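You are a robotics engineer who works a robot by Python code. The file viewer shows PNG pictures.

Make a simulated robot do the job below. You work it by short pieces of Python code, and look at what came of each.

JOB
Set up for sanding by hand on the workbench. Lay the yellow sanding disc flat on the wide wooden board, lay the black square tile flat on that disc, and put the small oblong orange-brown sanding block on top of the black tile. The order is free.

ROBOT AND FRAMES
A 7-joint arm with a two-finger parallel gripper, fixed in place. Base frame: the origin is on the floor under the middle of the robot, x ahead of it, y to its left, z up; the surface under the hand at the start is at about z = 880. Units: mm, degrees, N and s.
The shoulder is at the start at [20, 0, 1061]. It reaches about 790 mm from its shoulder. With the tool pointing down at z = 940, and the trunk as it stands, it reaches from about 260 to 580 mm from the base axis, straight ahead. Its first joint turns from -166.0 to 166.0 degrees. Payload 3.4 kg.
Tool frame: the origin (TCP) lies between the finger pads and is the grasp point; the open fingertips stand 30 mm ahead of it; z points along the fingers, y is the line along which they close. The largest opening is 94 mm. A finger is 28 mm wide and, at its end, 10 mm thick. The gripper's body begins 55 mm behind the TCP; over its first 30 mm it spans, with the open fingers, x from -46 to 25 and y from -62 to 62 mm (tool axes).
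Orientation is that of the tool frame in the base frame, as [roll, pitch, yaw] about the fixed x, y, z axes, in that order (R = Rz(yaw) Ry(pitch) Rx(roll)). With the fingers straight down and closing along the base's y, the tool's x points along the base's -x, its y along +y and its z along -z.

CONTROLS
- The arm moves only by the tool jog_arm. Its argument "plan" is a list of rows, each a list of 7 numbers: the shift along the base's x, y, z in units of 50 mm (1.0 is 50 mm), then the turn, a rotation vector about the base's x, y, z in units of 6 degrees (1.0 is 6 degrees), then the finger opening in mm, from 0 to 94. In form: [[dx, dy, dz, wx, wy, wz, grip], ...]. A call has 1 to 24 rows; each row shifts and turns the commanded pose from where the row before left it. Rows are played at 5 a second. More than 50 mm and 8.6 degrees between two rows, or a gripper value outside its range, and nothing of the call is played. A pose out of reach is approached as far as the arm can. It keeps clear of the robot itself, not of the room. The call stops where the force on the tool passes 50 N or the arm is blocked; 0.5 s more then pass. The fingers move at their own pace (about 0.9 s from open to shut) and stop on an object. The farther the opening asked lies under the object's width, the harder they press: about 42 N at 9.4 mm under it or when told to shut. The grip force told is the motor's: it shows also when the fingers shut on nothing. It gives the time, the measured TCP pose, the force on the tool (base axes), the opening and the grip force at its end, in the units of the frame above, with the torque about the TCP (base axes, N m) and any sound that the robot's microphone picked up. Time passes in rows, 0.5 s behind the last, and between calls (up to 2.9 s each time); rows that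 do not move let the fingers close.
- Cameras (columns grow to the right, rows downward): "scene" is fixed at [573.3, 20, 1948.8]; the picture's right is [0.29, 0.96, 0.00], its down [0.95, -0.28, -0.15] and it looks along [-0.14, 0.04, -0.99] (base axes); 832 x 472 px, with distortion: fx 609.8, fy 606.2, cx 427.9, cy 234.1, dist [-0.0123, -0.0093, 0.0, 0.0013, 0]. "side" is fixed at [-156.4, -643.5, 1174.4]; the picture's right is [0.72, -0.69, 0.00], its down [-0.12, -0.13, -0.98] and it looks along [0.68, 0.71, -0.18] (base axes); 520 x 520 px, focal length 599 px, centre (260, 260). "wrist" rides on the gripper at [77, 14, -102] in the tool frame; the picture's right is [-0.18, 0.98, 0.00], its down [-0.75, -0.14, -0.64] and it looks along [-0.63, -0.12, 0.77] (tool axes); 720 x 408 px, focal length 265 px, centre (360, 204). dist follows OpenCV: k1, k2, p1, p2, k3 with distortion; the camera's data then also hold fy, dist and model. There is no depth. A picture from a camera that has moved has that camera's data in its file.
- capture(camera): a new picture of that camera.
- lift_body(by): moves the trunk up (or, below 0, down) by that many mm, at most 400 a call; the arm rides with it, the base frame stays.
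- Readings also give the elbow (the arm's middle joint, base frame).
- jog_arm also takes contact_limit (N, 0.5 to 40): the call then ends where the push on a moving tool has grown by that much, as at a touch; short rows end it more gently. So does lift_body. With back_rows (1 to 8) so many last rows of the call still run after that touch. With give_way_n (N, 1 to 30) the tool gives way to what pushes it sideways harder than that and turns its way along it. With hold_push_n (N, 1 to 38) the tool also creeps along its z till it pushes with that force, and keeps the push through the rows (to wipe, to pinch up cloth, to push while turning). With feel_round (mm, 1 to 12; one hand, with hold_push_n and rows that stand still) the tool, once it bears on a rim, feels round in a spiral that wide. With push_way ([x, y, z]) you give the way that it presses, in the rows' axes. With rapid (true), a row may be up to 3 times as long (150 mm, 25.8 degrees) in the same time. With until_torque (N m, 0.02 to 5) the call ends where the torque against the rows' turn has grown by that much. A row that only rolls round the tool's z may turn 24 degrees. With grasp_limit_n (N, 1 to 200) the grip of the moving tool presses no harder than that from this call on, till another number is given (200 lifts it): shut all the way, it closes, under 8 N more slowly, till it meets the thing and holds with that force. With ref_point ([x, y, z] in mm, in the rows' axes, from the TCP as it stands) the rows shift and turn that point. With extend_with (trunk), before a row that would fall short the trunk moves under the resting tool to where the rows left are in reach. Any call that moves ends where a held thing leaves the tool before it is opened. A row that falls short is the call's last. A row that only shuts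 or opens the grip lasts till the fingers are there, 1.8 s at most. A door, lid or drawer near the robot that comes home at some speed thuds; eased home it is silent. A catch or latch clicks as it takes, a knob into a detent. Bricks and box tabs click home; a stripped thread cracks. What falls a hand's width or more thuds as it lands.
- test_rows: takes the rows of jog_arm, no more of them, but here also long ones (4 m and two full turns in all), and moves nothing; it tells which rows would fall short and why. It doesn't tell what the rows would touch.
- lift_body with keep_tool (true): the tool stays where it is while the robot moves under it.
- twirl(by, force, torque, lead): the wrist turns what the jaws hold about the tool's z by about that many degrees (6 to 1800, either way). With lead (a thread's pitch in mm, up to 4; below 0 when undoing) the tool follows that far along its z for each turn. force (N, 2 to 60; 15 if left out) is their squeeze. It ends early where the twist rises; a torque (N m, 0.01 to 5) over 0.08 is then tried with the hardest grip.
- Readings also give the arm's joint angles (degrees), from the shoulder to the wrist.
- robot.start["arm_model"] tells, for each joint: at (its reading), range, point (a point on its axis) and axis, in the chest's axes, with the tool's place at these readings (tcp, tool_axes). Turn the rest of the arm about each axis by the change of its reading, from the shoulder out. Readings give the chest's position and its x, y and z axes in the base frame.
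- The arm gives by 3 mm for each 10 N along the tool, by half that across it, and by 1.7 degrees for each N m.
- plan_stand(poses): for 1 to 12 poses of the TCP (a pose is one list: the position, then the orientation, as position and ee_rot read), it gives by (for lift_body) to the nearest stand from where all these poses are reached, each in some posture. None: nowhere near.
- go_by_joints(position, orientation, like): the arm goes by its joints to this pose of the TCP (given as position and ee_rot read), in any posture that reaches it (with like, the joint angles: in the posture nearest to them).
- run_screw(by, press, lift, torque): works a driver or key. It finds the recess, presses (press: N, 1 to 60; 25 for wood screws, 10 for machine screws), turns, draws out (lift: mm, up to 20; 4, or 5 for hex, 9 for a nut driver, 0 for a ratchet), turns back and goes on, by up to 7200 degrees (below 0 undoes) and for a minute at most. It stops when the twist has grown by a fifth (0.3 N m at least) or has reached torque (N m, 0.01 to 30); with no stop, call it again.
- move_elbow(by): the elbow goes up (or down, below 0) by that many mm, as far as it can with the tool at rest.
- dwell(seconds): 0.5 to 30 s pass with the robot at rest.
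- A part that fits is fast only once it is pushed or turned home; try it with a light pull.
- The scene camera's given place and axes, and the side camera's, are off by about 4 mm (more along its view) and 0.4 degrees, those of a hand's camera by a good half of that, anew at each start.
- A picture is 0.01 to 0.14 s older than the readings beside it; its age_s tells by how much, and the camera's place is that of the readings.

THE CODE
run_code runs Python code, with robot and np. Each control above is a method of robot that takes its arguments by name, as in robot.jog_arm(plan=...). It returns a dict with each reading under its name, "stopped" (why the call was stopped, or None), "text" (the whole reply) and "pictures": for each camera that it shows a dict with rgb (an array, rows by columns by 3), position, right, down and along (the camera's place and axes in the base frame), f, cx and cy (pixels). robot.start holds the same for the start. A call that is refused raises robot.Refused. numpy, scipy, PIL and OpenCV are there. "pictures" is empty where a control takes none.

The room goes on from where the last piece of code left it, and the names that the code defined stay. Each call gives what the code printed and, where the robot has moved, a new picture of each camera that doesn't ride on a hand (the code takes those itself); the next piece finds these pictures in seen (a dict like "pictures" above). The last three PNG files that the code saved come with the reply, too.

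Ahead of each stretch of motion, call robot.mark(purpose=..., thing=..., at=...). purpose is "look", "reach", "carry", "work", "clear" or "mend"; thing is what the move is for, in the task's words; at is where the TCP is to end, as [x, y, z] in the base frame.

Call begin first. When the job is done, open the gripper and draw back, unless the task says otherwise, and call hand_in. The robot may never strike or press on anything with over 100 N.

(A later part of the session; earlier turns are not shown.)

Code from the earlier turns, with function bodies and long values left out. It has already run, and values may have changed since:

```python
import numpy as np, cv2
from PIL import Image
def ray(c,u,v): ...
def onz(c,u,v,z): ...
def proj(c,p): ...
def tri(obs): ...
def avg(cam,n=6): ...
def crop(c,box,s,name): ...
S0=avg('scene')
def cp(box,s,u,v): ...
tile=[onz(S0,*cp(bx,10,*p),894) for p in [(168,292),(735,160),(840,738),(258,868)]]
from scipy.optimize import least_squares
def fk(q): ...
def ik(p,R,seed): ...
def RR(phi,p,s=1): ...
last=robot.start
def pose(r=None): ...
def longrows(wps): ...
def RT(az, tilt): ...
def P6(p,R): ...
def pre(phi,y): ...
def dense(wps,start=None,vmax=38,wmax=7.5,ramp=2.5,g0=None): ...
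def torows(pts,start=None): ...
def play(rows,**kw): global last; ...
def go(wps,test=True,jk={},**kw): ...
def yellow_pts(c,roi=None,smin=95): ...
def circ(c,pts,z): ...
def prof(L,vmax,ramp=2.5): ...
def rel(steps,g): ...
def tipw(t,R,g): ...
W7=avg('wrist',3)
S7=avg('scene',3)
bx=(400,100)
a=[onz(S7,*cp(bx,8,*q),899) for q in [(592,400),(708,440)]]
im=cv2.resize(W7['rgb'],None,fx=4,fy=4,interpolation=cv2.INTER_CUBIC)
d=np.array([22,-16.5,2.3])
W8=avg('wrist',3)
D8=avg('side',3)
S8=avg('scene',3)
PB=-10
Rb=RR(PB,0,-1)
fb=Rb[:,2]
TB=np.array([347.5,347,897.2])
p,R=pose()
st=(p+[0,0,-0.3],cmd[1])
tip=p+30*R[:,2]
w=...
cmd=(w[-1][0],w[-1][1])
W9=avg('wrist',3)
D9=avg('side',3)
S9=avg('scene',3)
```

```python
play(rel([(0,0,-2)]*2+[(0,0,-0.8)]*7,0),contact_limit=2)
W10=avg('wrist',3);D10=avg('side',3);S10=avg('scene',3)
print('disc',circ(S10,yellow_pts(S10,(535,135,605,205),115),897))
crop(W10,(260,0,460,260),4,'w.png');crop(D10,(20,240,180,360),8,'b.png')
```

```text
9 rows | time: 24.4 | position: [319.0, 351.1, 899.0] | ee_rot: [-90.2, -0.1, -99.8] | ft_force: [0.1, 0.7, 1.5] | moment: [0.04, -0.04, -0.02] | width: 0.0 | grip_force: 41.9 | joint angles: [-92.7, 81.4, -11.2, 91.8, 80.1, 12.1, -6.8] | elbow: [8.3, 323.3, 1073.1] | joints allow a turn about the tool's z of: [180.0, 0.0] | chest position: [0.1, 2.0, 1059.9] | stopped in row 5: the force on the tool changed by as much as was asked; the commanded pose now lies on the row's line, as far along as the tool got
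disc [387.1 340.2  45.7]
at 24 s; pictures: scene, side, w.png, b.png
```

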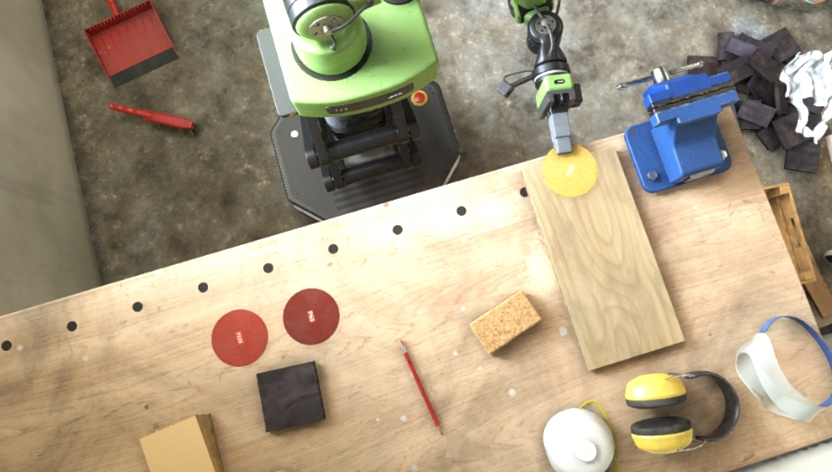

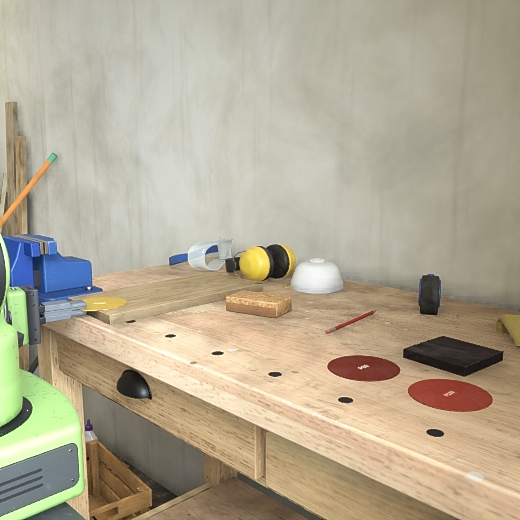

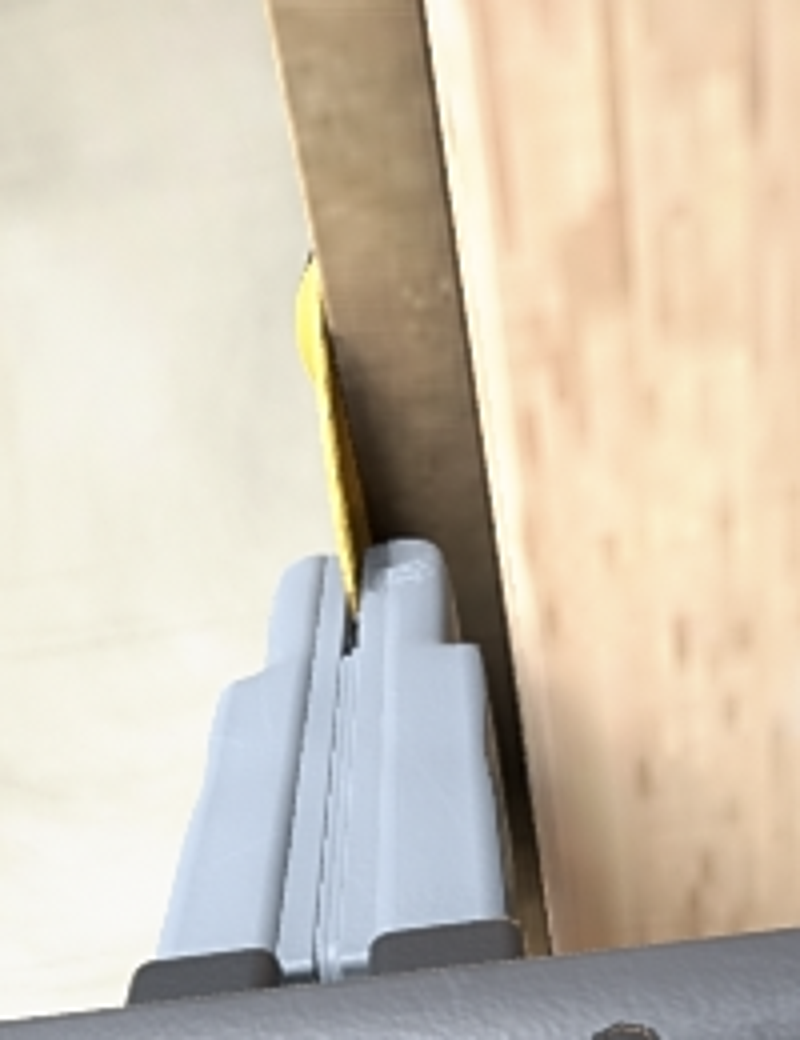

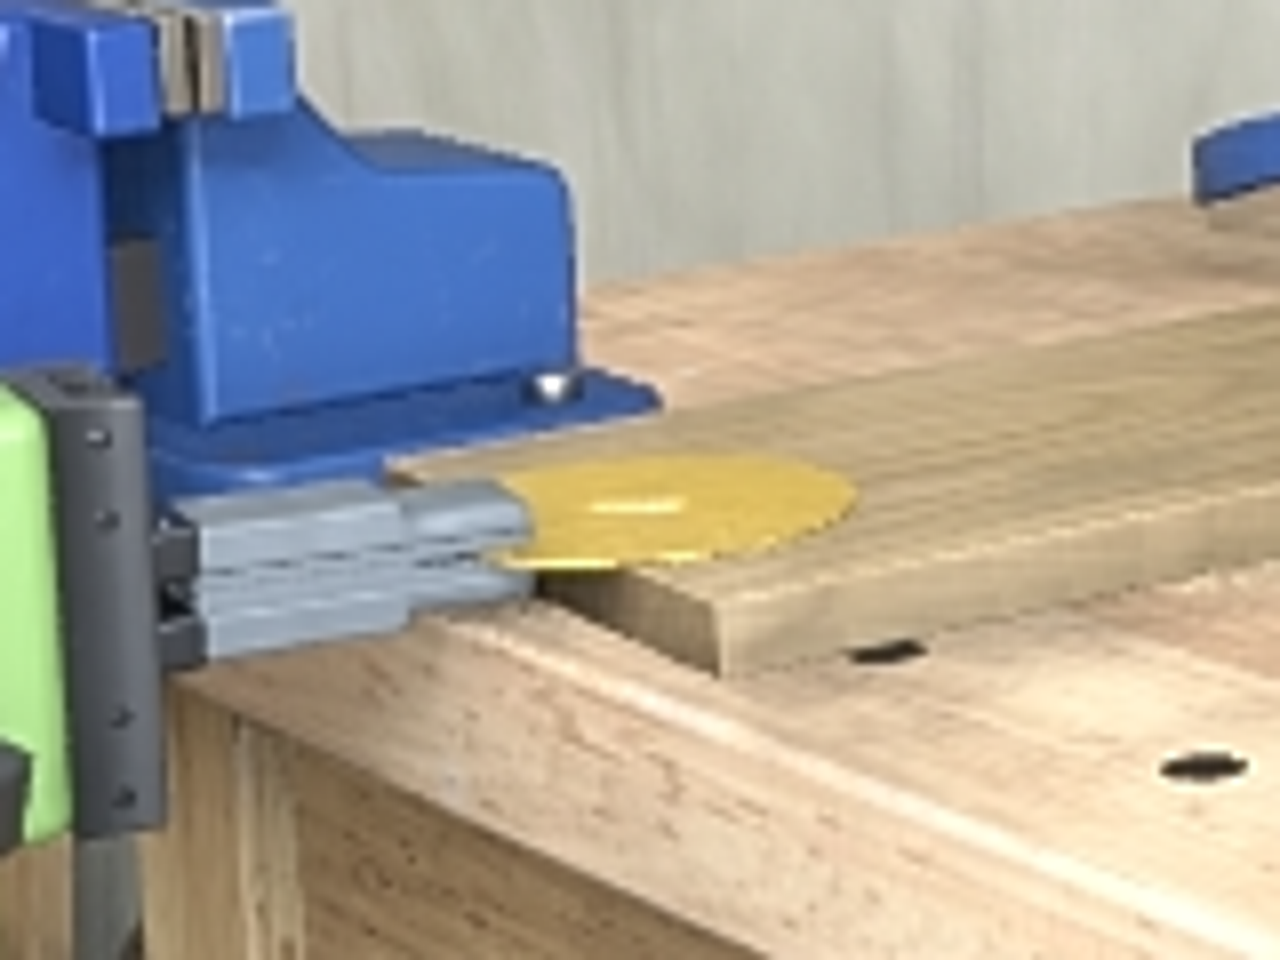

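```python
p,R=pose(); tip=p+30*fb; print(tip)
st=(p+[0,0,-0.2],Rb)
w=[tipw(tip-b*fb+[0,0,u],RR(ph,pp,-1),g) for b,u,pp,ph,g in [(6,0,4,-10,13),(12,0,11,-10,13),(18,0,18,-10,13),(25,1,26,-10,13),(28,12,37,-11,13),(18,25,52,-14,13),(-10,23,72,-18,20),(-35,9,90,-22,20)]]
w[-1]=(np.array([383,347,899+9+30.]),w[-1][1],20)
rows=torows(dense(w,start=st,wmax=6.5,g0=13),start=st)
t=robot.test_rows(plan=rows)['text']; print(len(rows),t)
if 'every row' in t:
    robot.mark(purpose='clear',thing='yellow sanding disc',at=[float(x) for x in p])
    play(rel([(0,0,0)],13))
    if last['width']>10:
        robot.mark(purpose='reach',thing='yellow sanding disc',at=[383,347,930])
        play(rows)
        cmd=(w[-1][0],w[-1][1])
W11=avg('wrist',3);D11=avg('side',3)
print(circ(W11,yellow_pts(W11,None,120),899.3))
crop(W11,(0,0,720,408),2,'w.png');crop(D11,(20,240,180,360),8,'b.png')
```

```text
[348.5 345.9 899. ]
16 every row is in reach
1 rows | time: 25.2 | position: [319.1, 351.2, 898.6] | ee_rot: [-90.2, -0.1, -99.8] | ft_force: [0.4, 0.6, -0.3] | mean force: [0.0, -0.05, 0.7] | moment: [0.01, 0.0, 0.02] | width: 13.2 | grip_force: 0.0 | joint angles: [-92.7, 81.4, -11.2, 91.8, 80.1, 12.1, -6.8] | elbow: [8.3, 323.3, 1073.1] | joints allow a turn about the tool's z of: [180.0, 0.0] | chest position: [0.2, 2.1, 1059.9]
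16 rows | time: 28.9 | position: [379.9, 346.3, 938.4] | ee_rot: [-179.8, 0.1, -112.1] | ft_force: [-0.1, -0.8, -0.8] | moment: [0.02, -0.02, 0.02] | width: 19.1 | grip_force: 0.0 | joint angles: [-40.5, 48.1, 9.4, 74.0, 13.1, 57.4, -32.2] | elbow: [215.7, 173.4, 1249.3] | joints allow a turn about the tool's z of: [250.0, -200.0] | chest position: [1.6, 1.9, 1061.0]
[381.  346.   48.9]
at 29 s; pictures: scene, side, w.png, b.png
```

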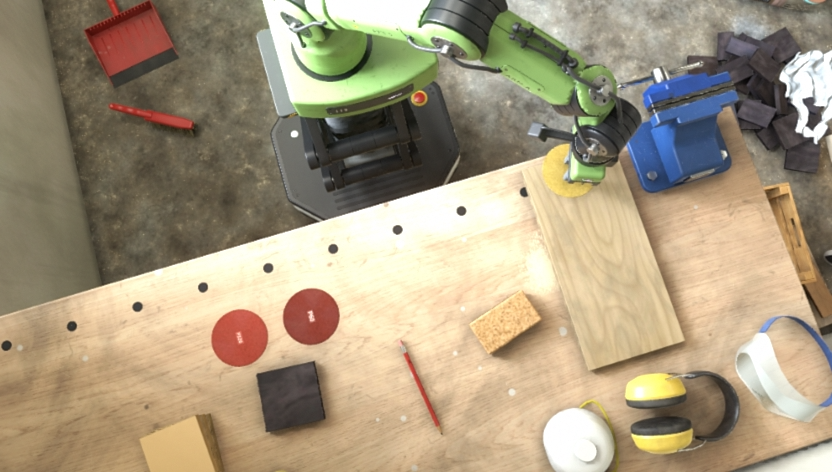

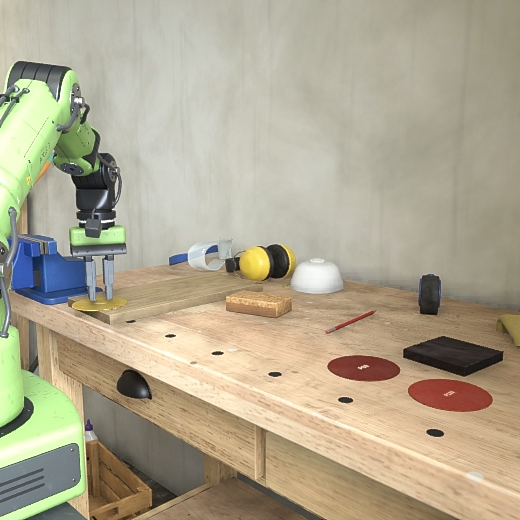

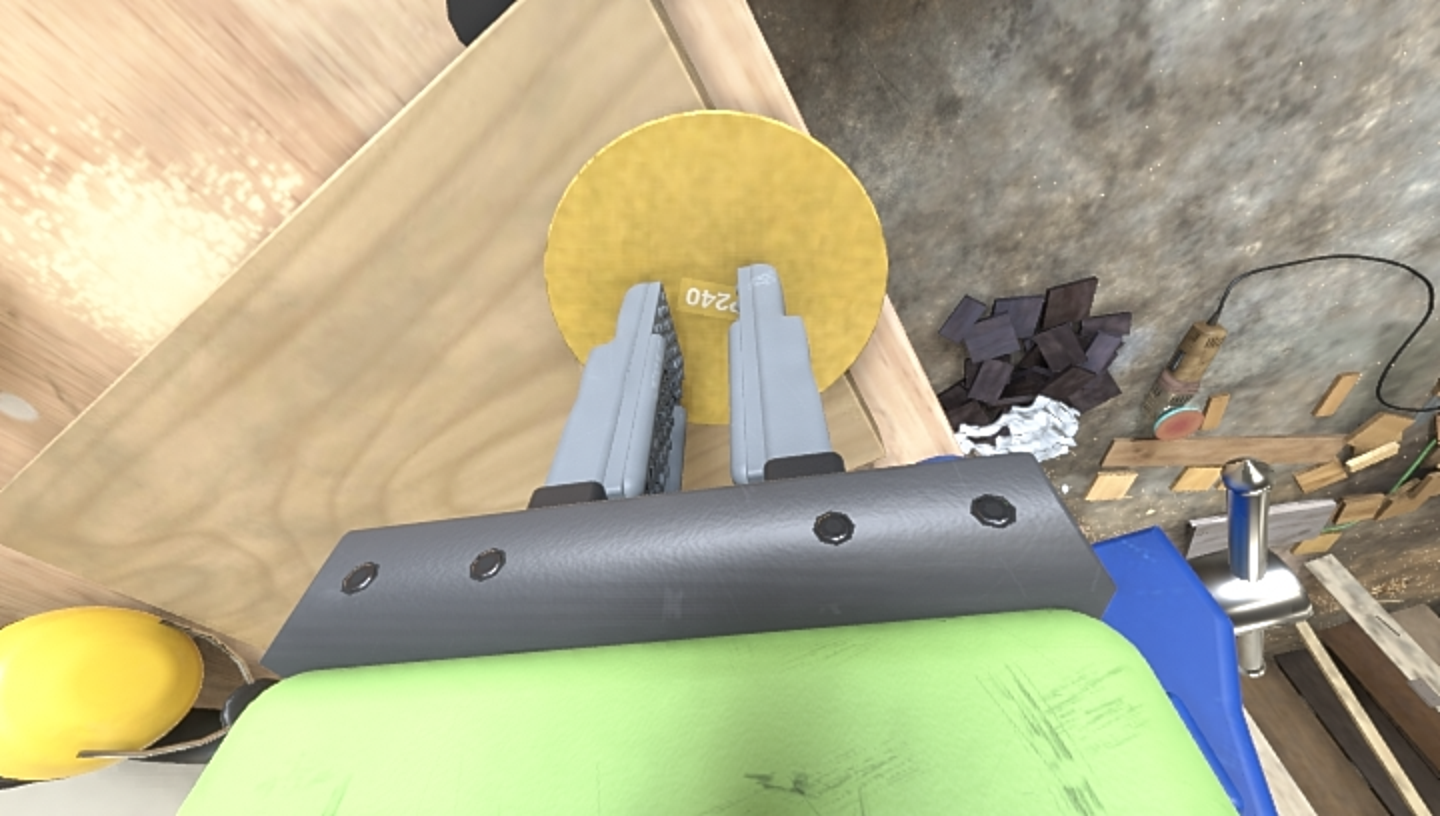

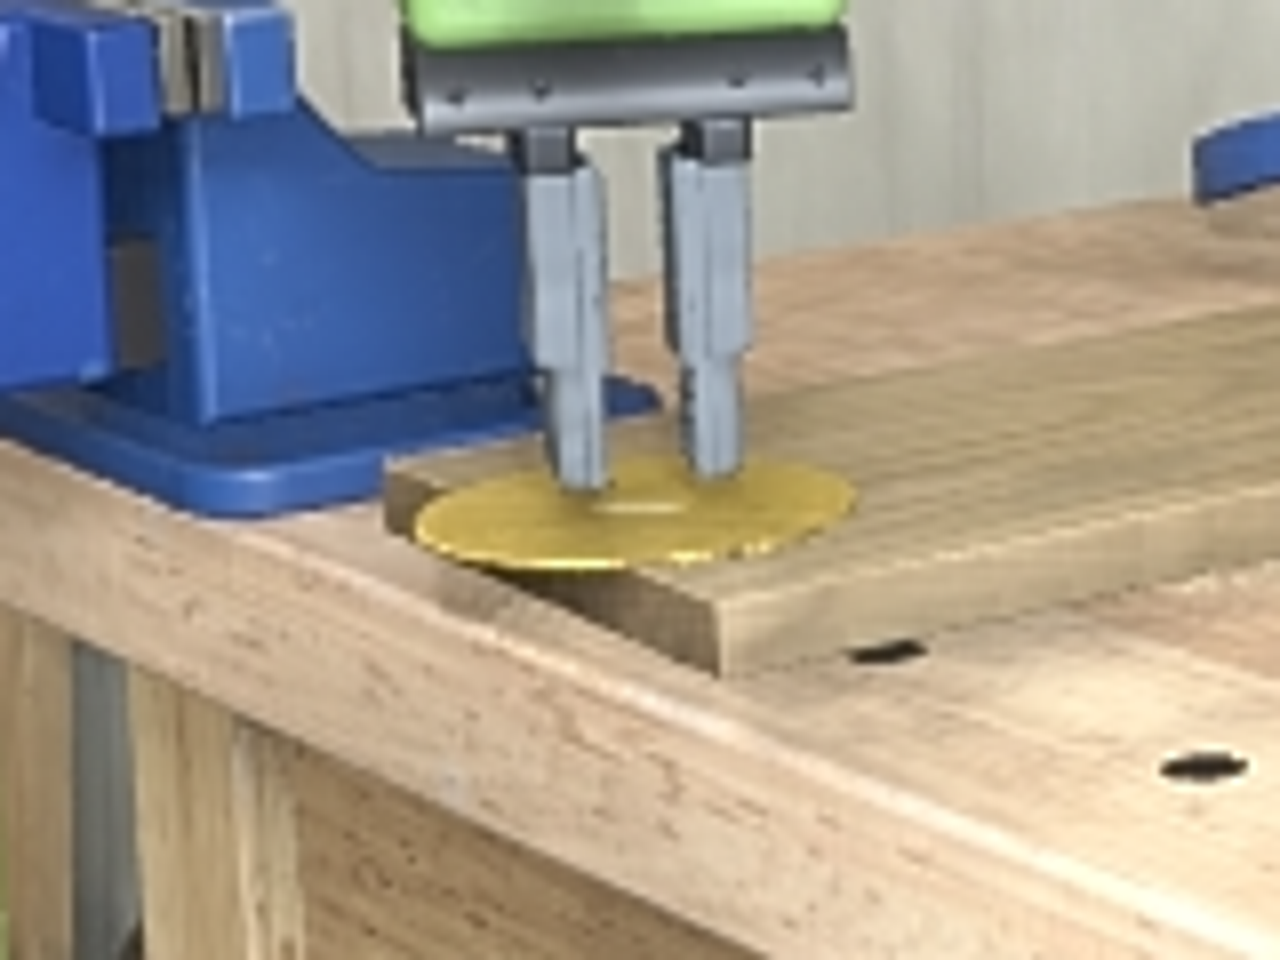

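```python
e=[onz(W11,u/2,v/2,898) for u,v in [(649,0),(706,108),(845,375),(885,453)]]; print(e)
c5=circ(W11,yellow_pts(W11,None,120),899.3)
ex=np.interp(c5[1],[x[1] for x in e],[x[0] for x in e]); dx=ex+49.7+4.5-c5[0]; print(ex,dx)
play(rel([(0,0,-3)]*2+[(0,0,-1)]*7,20),contact_limit=3)
if last['stopped'] and abs(last['position'][2]-929.5)<2.5:
    robot.mark(purpose='work',thing='yellow sanding disc',at=[410,348,929])
    d=np.array([dx+2,2,0])
    play(rel([(0,0,-2.4),(0,0,0)]+[d*s for s in prof(np.linalg.norm(d),9)],20))
W12=avg('wrist',3);D12=avg('side',3)
print(circ(W12,yellow_pts(W12,None,120),899.3))
crop(W12,(0,0,720,408),2,'w.png');crop(D12,(20,240,180,360),8,'b.png')
```

```text
[array([354.6, 279.3, 898. ]), array([355.7, 302.8, 898. ]), array([360.5, 393.4, 898. ]), array([362.9, 435.4, 898. ])]
357.96373365316236 31.20414307431787
9 rows | time: 31.0 | position: [383.5, 346.6, 929.3] | ee_rot: [-179.8, 0.1, -112.1] | ft_force: [0.4, -0.6, 1.8] | moment: [-0.04, 0.01, 0.0] | width: 19.1 | grip_force: 0.0 | joint angles: [-40.4, 49.1, 9.4, 74.0, 13.0, 56.4, -32.2] | elbow: [218.8, 177.4, 1249.7] | joints allow a turn about the tool's z of: [250.0, -200.0] | chest position: [1.6, 1.7, 1061.0] | stopped in row 8: the force on the tool changed by as much as was asked; the commanded pose now lies on the row's line, as far along as the tool got
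8 rows | time: 33.1 | position: [412.9, 348.5, 929.3] | ee_rot: [179.8, 0.0, -112.1] | ft_force: [-3.7, 0.7, 9.4] | moment: [-0.02, 0.11, -0.02] | width: 18.9 | grip_force: 0.0 | joint angles: [-39.8, 54.3, 6.8, 62.7, 11.7, 62.7, -34.6] | elbow: [233.0, 183.4, 1218.0] | joints allow a turn about the tool's z of: [270.0, -210.0] | chest position: [0.1, 3.1, 1060.9]
[405.3 346.4  48.7]
at 33 s; pictures: scene, side, w.png, b.png
```

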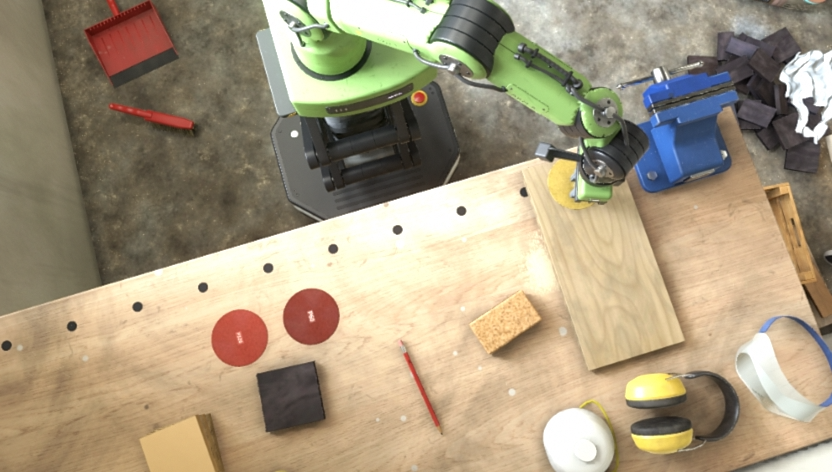

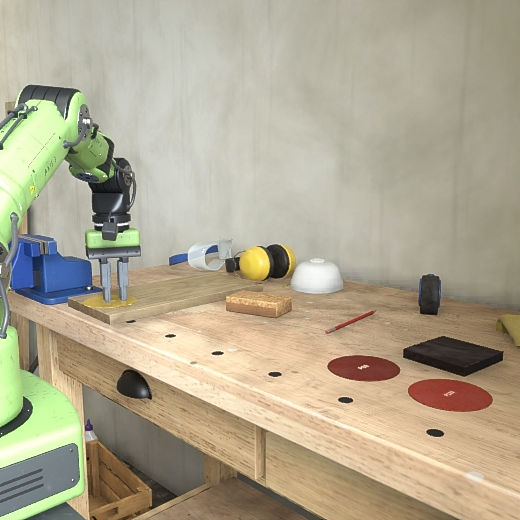

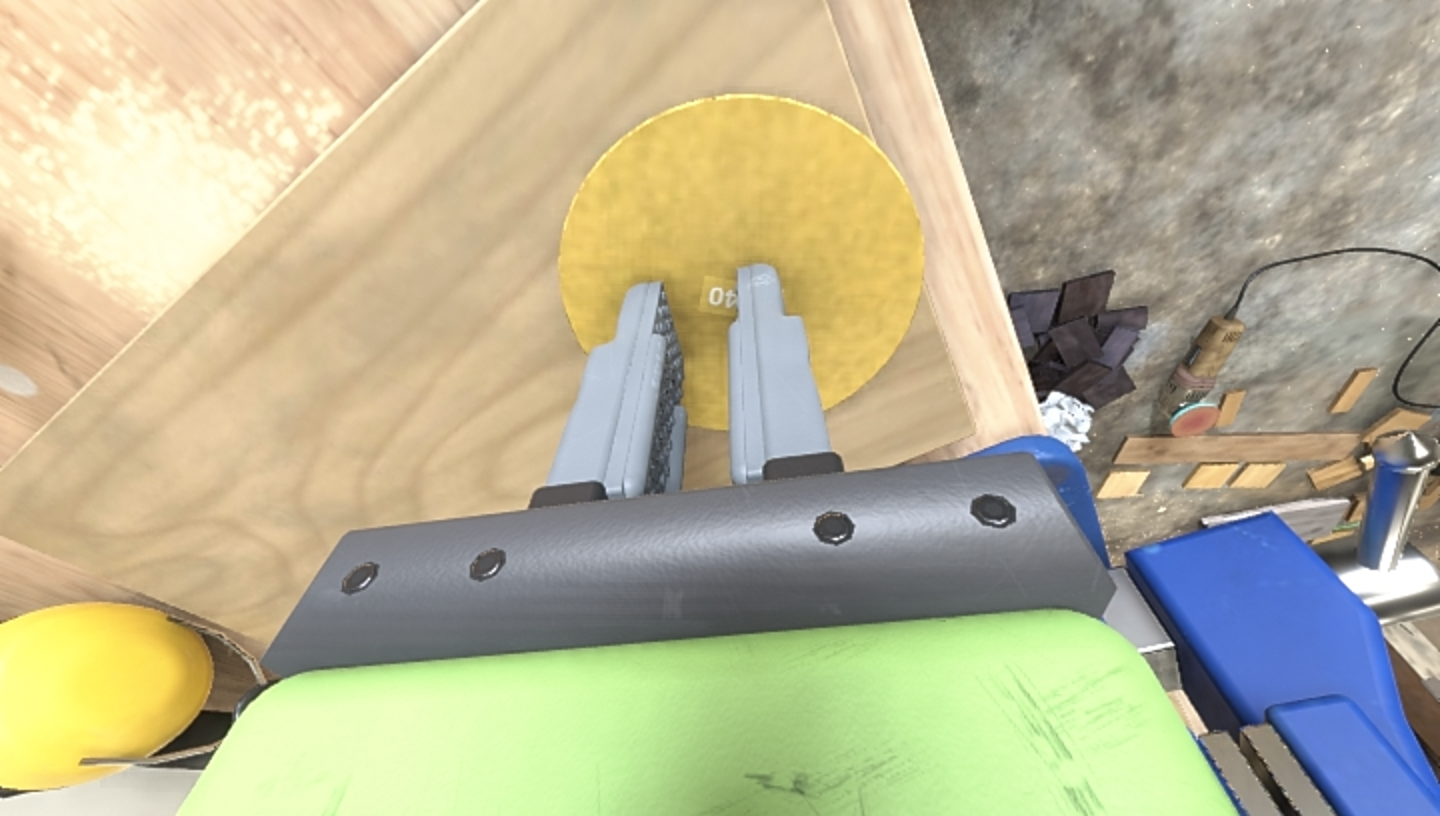

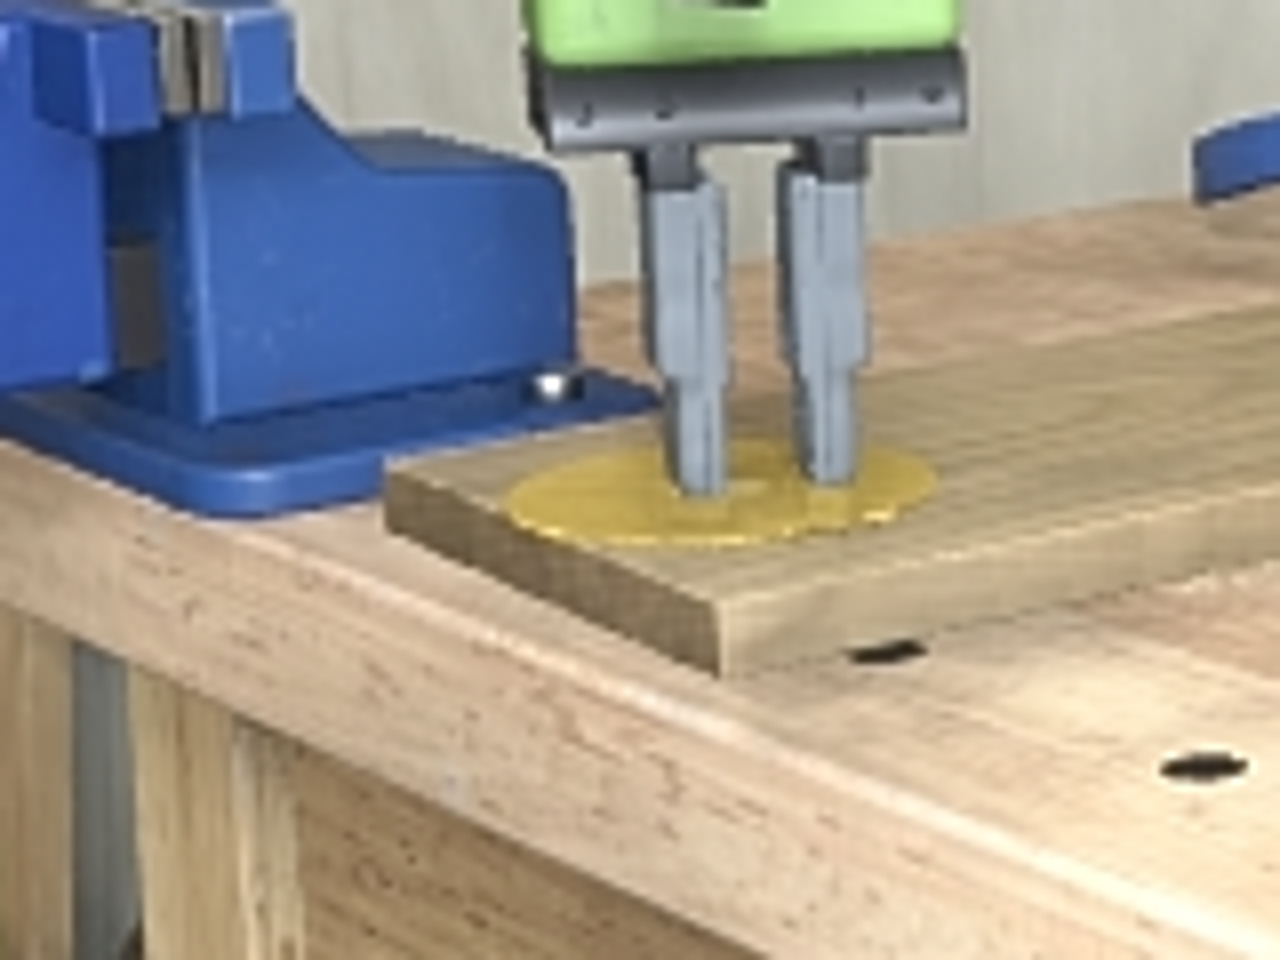

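```python
play(rel([(2.5,0,0),(3.5,0,0),(2.5,0,0)],20))
W12=avg('wrist',3)
print(circ(W12,yellow_pts(W12,None,120),899.3))
crop(W12,(0,0,720,408),2,'w.png')
crop(S0,(270,280,450,440),6,'c.png')
```

```text
3 rows | time: 33.9 | position: [422.4, 349.3, 929.5] | ee_rot: [179.9, 0.0, -112.1] | ft_force: [-4.6, 0.0, 8.2] | moment: [-0.02, 0.08, -0.01] | width: 19.1 | grip_force: 0.1 | joint angles: [-39.6, 55.7, 6.1, 59.6, 11.2, 64.4, -35.2] | elbow: [238.1, 185.6, 1213.0] | joints allow a turn about the tool's z of: [260.0, -210.0] | chest position: [0.2, 3.1, 1060.9]
[413.8 346.5  48.8]
at 34 s; pictures: scene, side, w.png, c.png
```

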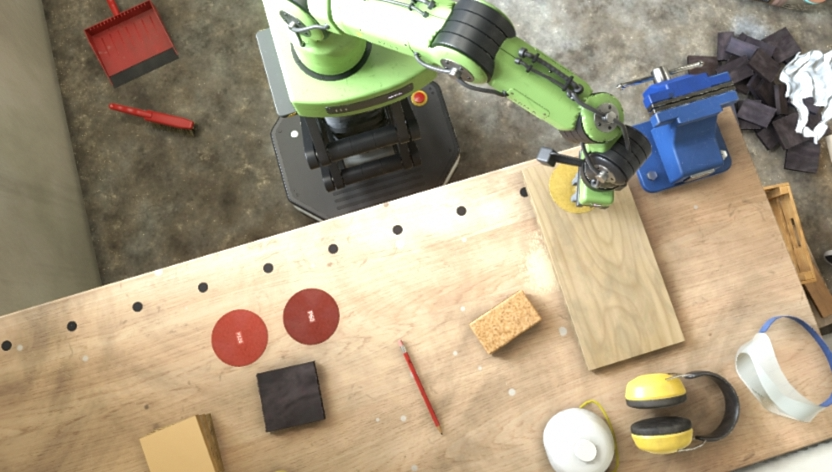

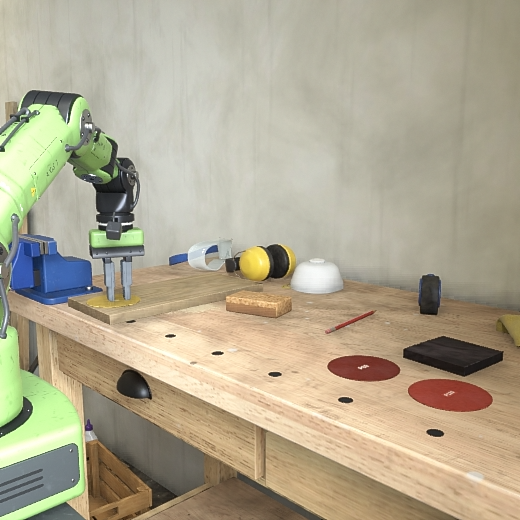

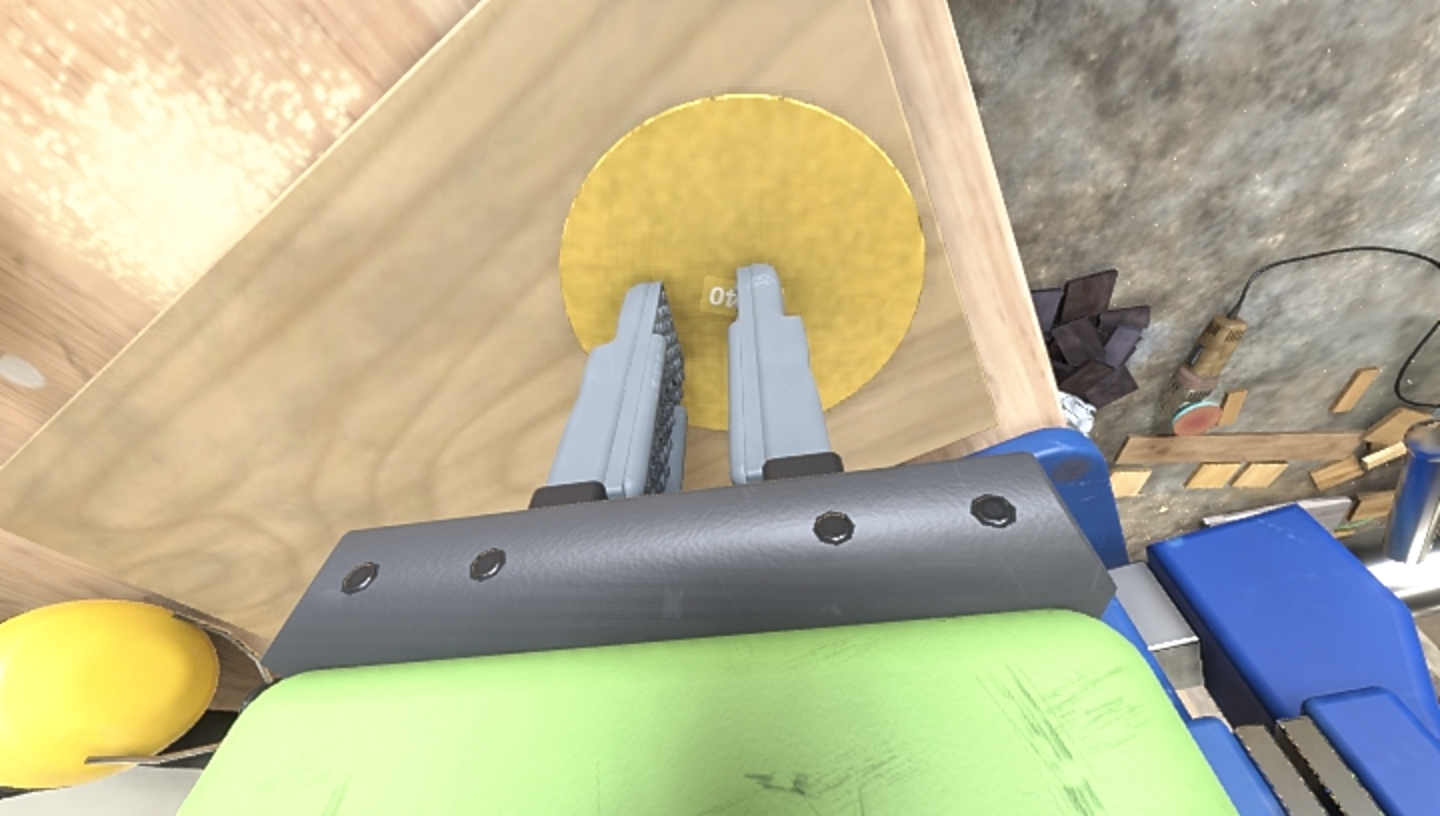

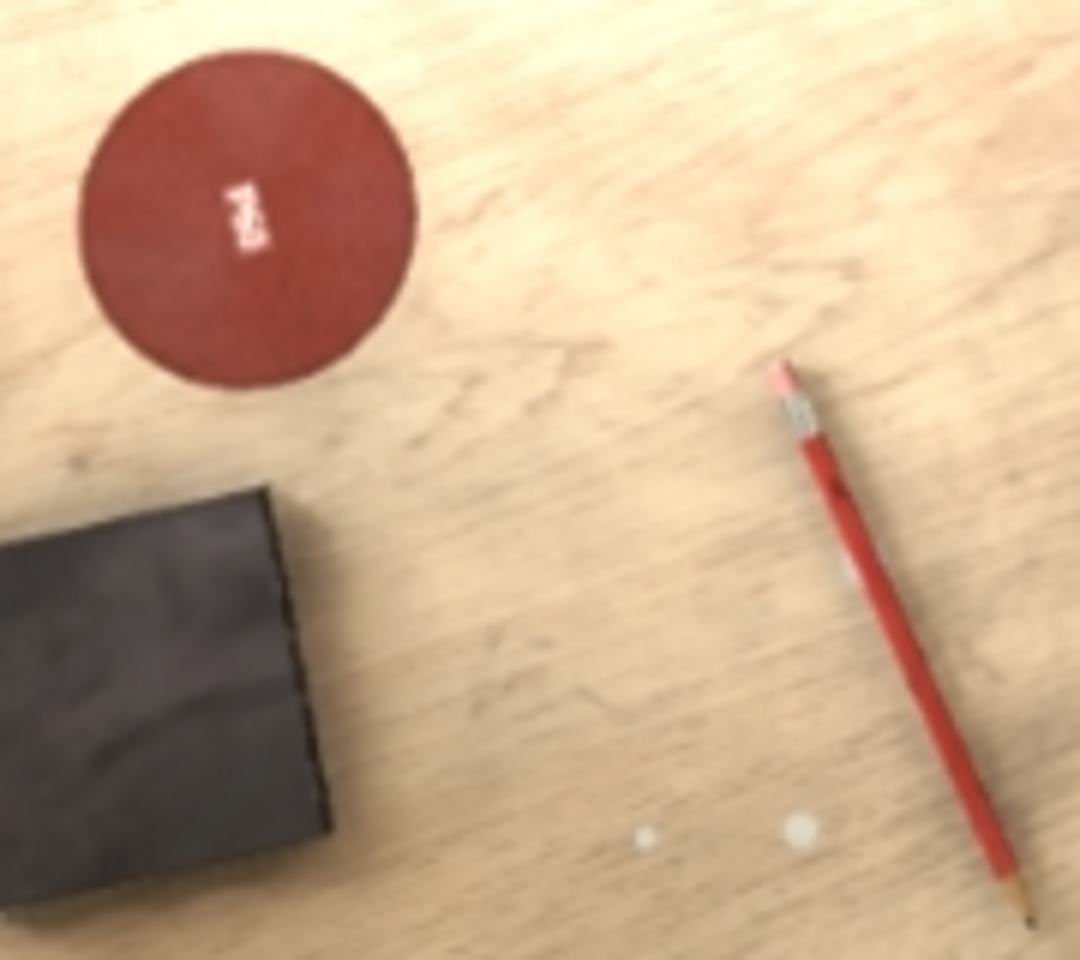

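```python
def s2r(p): return np.array([1.012*(p[0]-380)+373,1.012*p[1]+2,*p[2:]])
bx=(270,280)
CD=s2r(onz(S0,*cp(bx,6,248,219),881))[:2]; PE=s2r(onz(S0,*cp(bx,6,781,366),884))[:2]; PE2=s2r(onz(S0,*cp(bx,6,1032,925),884))[:2]; CR=s2r(np.array([502.8,-299.3]))
TC=s2r(np.mean(tile,0))[:2]
n=(PE-CD)/np.linalg.norm(PE-CD); tt=np.array([-n[1],n[0]]); gap=np.linalg.norm(PE-CD)-50-4.5; GC=CD+n*(50+gap/2)
print(CD,PE,PE2,CR,TC,gap,GC,np.degrees(np.arctan2(n[1],n[0])))
def sqd(c,th,q):
    a=np.radians(th); M=np.array([[np.cos(a),np.sin(a)],[-np.sin(a),np.cos(a)]]); u=np.abs(M@(np.array(q)-c))-50
    return np.linalg.norm(np.maximum(u,0))+min(max(u),0)
def clear(c,th): return np.array([sqd(c,th,CD)-50,sqd(c,th,CR)-50,min(sqd(c,th,PE+(PE2-PE)*s) for s in np.linspace(0,1,30))-4.5])
for c,th in [(TC,-5),((625,-200),-14),((628,-165),-24),((620,-128),-31),(GC-50*tt,-31),(GC,-31),(GC+60*tt,-31)]: print(c,clear(np.array(c),th))
EDGE=np.array([14,0,30.])
def tw(c,z,az,tilt,g=60):
    R=RT(az,tilt); return (np.array([c[0],c[1],z])-R@EDGE,R,g)
p,R=pose(); st=(p+[0.5,0,-2.5],cmd[1])
w=[(p+[0,-2,30],cmd[1],22),(np.array([490,170,990.]),RT(40,8),40),tw(TC+[-12,45],945,3,26),tw(TC,905,0,28)]
print(robot.test_rows(plan=longrows(w+[tw(TC,891,0,28),tw((628,-165),891,-19,28),tw((620,-128),891,-26,28),tw(GC,891,-26,24),tw(GC+80*tt,891,-26,18),tw((360,170),891,17,12)]))['text'])
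robot.mark(purpose='reach',thing='black square tile',at=[float(x) for x in tw(TC,893,0,28)[0]])
r=go(w,start=st,vmax=45)
cmd=w[-1][:2]; print(cmd[0])
W13=avg('wrist',3);D13=avg('side',3);S13=avg('scene',3)
crop(W13,(0,0,720,408),2,'w.png');crop(D13,(360,270,520,390),8,'b.png');crop(S13,(500,120,660,240),8,'c.png')
```

```text
[ 496.9 -170.3] [582.5 -32.3] [754.2  -8.2] [ 497.3 -300.9] [ 618.5 -238.3] 107.81699809690758 [551.7 -82. ] 58.19083251880265
[ 618.5 -238.3] [ 27.4  19.2 147.6]
(625, -200) [ 31.4  43.1 102.7]
(628, -165) [18.1 78.1 64.3]
(620, -128) [ 10.  111.4  25.2]
[ 594.2 -108.3] [  3.2 115.    4.6]
[551.7 -82. ] [  3.9 116.5   3.9]
[500.7 -50.3] [  5.4 133.1   8.7]
every row is in reach
17 rows | time: 38.9 | position: [617.8, -240.1, 933.5] | ee_rot: [179.8, 28.0, -179.5] | ft_force: [0.1, -0.3, 0.3] | moment: [0.01, 0.02, -0.01] | width: 61.0 | grip_force: 0.0 | joint angles: [29.9, 63.1, 9.1, 48.7, -6.5, 43.1, -22.5] | elbow: [285.5, -146.1, 1178.0] | joints allow a turn about the tool's z of: [250.0, -190.0] | chest position: [2.3, -0.7, 1059.8]
[ 616.8 -238.3  938.1]
at 39 s; pictures: scene, side, w.png, b.png, c.png
```

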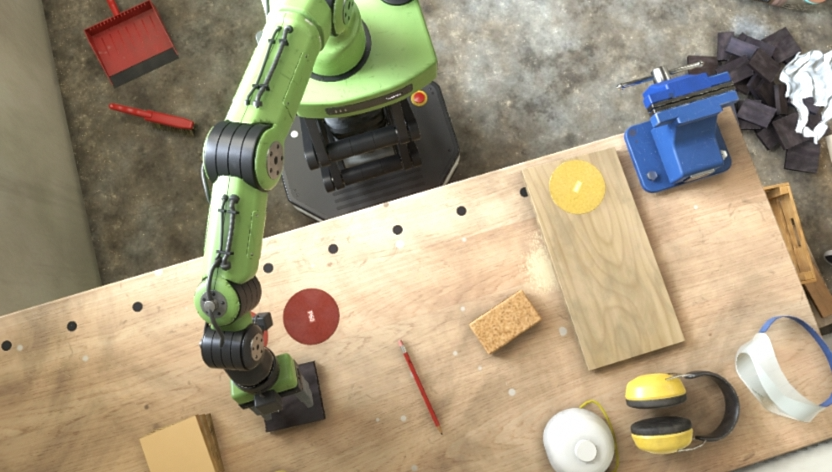

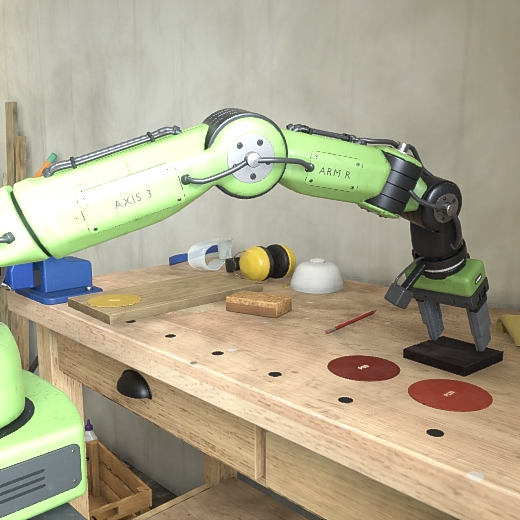

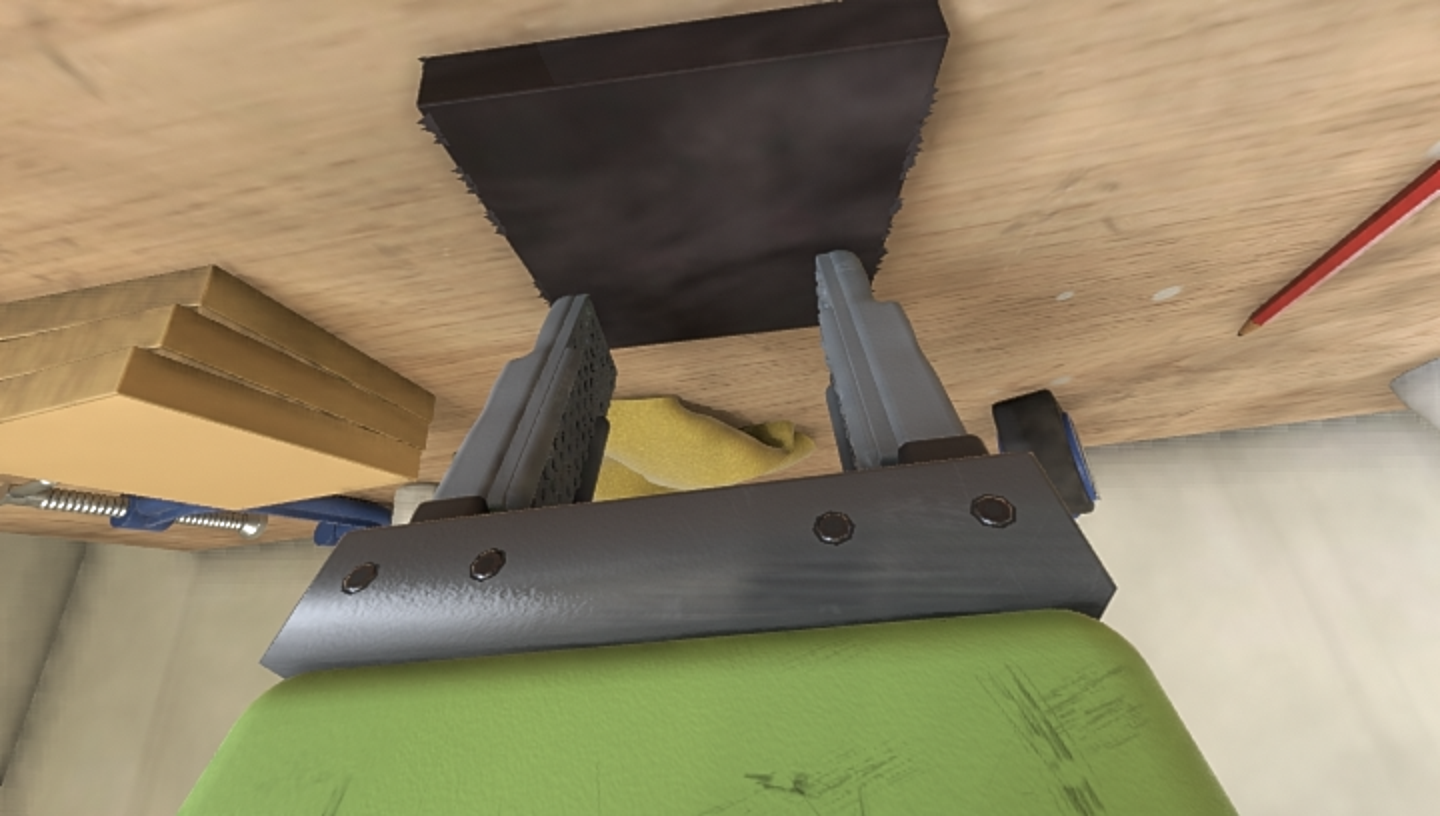

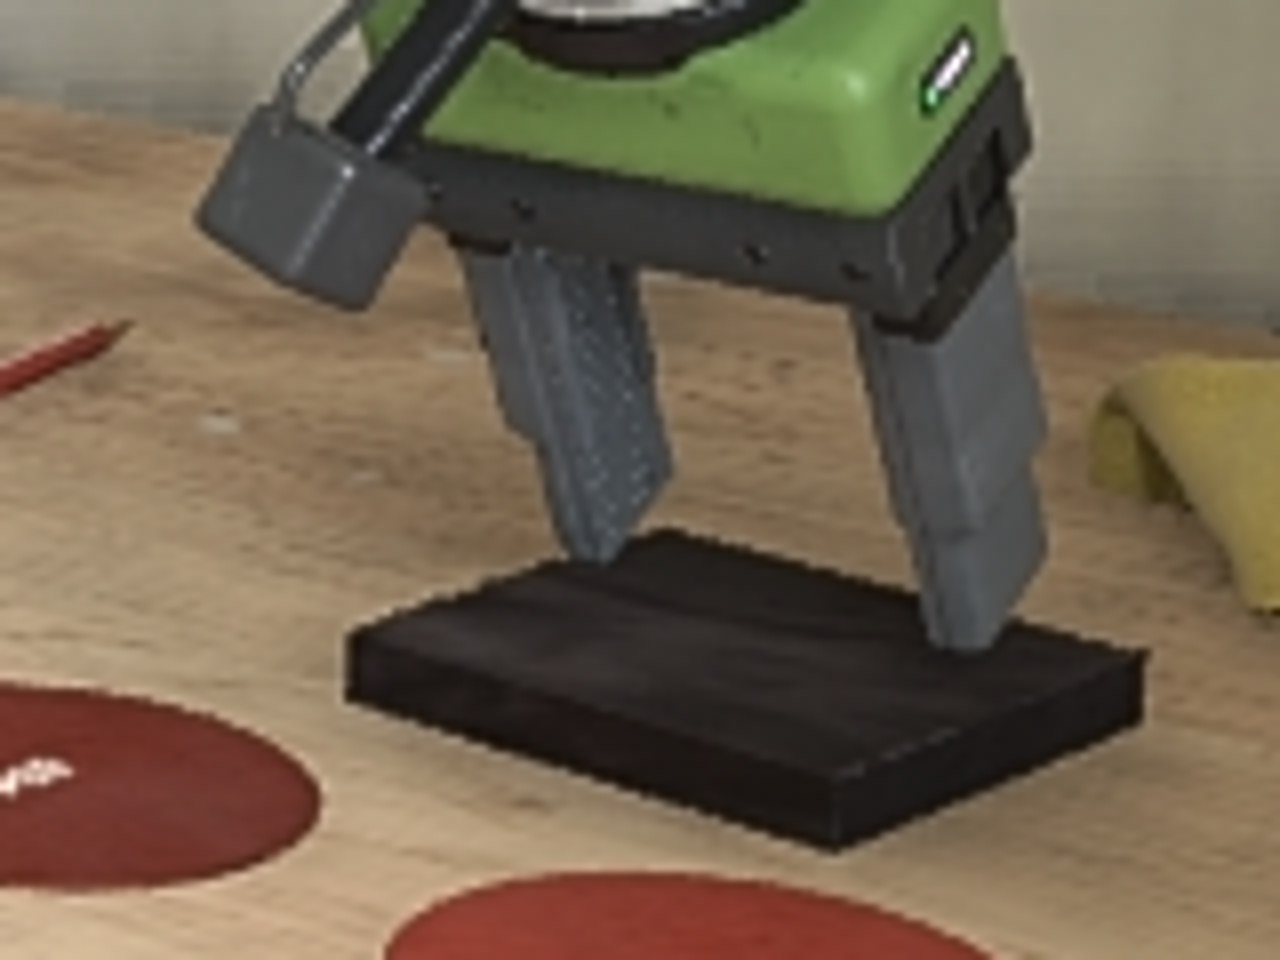

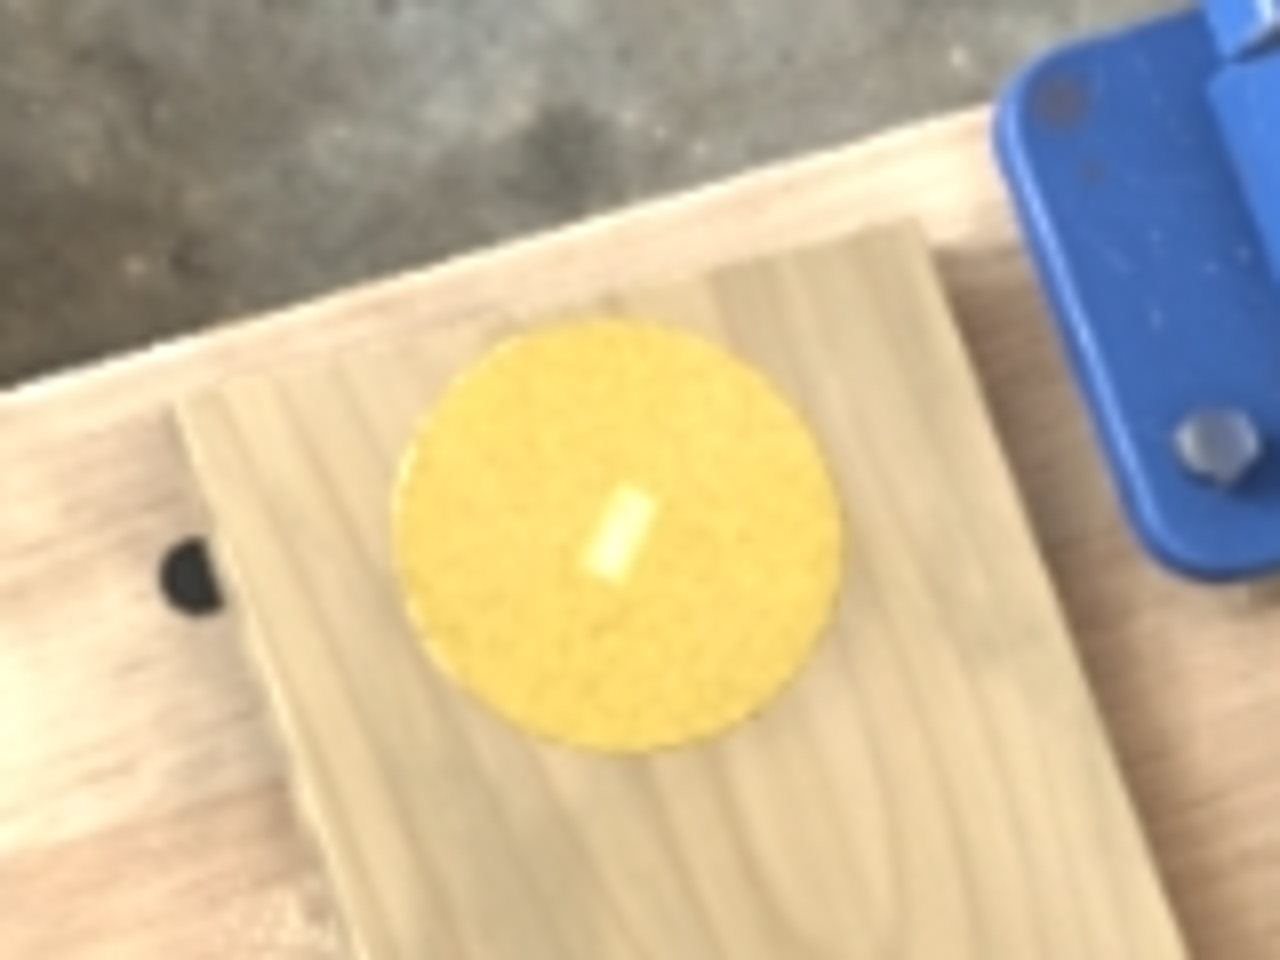

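```python
def wcap(n=3):
    c=avg('wrist',n); R=pose()[1]; c['position']=c['position']+R@np.array([-1.0,2.7,0]); return c
def tilefit(c,guess,z=893,thr=75,show=None,zb=None):
    # fit a 100 mm box's outline to the dark blob's edge
    g=c['rgb'].astype(int); m=((g.max(2)<thr+25)&(g[...,0]>=g[...,1]-2)&(g[...,0]-g[...,1]<25)).astype(np.uint8)
    m=cv2.morphologyEx(m,cv2.MORPH_OPEN,np.ones((5,5),np.uint8))
    cs,_=cv2.findContours(m,cv2.RETR_EXTERNAL,cv2.CHAIN_APPROX_NONE)
    u0=proj(c,[guess[0]-15,guess[1],z]); cs=[k for k in cs if cv2.contourArea(k)>200]
    k=max(cs,key=lambda k:cv2.pointPolygonTest(k,tuple(map(float,u0)),True))[:,0,:]
    wood=((g[...,0]-g[...,2])>25).astype(np.uint8); wood=cv2.dilate(wood,np.ones((5,5),np.uint8))
    k=k[wood[k[:,1],k[:,0]]>0]+0.5
    def hull(x):
        a=np.radians(x[2]); M=np.array([[np.cos(a),-np.sin(a)],[np.sin(a),np.cos(a)]])
        pts=np.array([proj(c,[*(x[:2]+M@np.array(q)*49.7),zz]) for q in [(1,1),(1,-1),(-1,-1),(-1,1)] for zz in (z,z-13)])
        return pts[cv2.convexHull(pts.astype(np.float32),returnPoints=False)[:,0]]
    def res(x):
        h=hull(x); e=np.roll(h,-1,0)-h; nn=np.c_[e[:,1],-e[:,0]]/np.linalg.norm(e,axis=1)[:,None]
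        if ((h.mean(0)-h[0])@nn[0])>0: nn=-nn
        return (np.einsum('ijk,jk->ij',k[:,None]-h[None],nn)).max(1)+0.5
    r=least_squares(res,np.array(guess,float),loss='soft_l1'); r=least_squares(res,r.x,loss='cauchy')
    if show:
        im=cv2.resize(c['rgb'],None,fx=2,fy=2,interpolation=cv2.INTER_CUBIC); cv2.polylines(im,[(hull(r.x)*2).astype(np.int32)],True,(0,255,0),1); Image.fromarray(im).save(show)
    return r.x
Wk=wcap(); t0=tilefit(Wk,[*TC,-5]); print('tile',t0,[onz(Wk,u/2,v/2,893) for u,v in [(419,106),(947,37)]])
p,R=pose(); print('edge pt',p+R@EDGE)
play(rel([(0,1,-3),(0,1,-2)]+[(0,0,-1)]*8,60),contact_limit=3)
p,R=pose(); e0=p+R@EDGE; print('edge pt',e0)
```

```text
tile [ 617.9 -234.9   -4.4] [array([ 564.9, -280.7,  893. ]), array([ 573. , -181.7,  893. ])]
edge pt [ 619.5 -240.   900.4]
10 rows | time: 41.1 | position: [618.1, -235.4, 927.5] | ee_rot: [179.9, 28.0, -179.5] | ft_force: [-0.1, 1.0, 2.6] | moment: [-0.02, -0.01, 0.02] | width: 61.0 | grip_force: 0.0 | joint angles: [29.5, 63.5, 9.0, 49.4, -6.3, 42.0, -22.4] | elbow: [289.1, -143.2, 1174.9] | joints allow a turn about the tool's z of: [250.0, -200.0] | chest position: [2.2, -0.6, 1059.8] | stopped in row 8: the force on the tool changed by as much as was asked; the commanded pose now lies on the row's line, as far along as the tool got
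edge pt [ 619.8 -235.3  894.4]
at 41 s; pictures: scene, side
```

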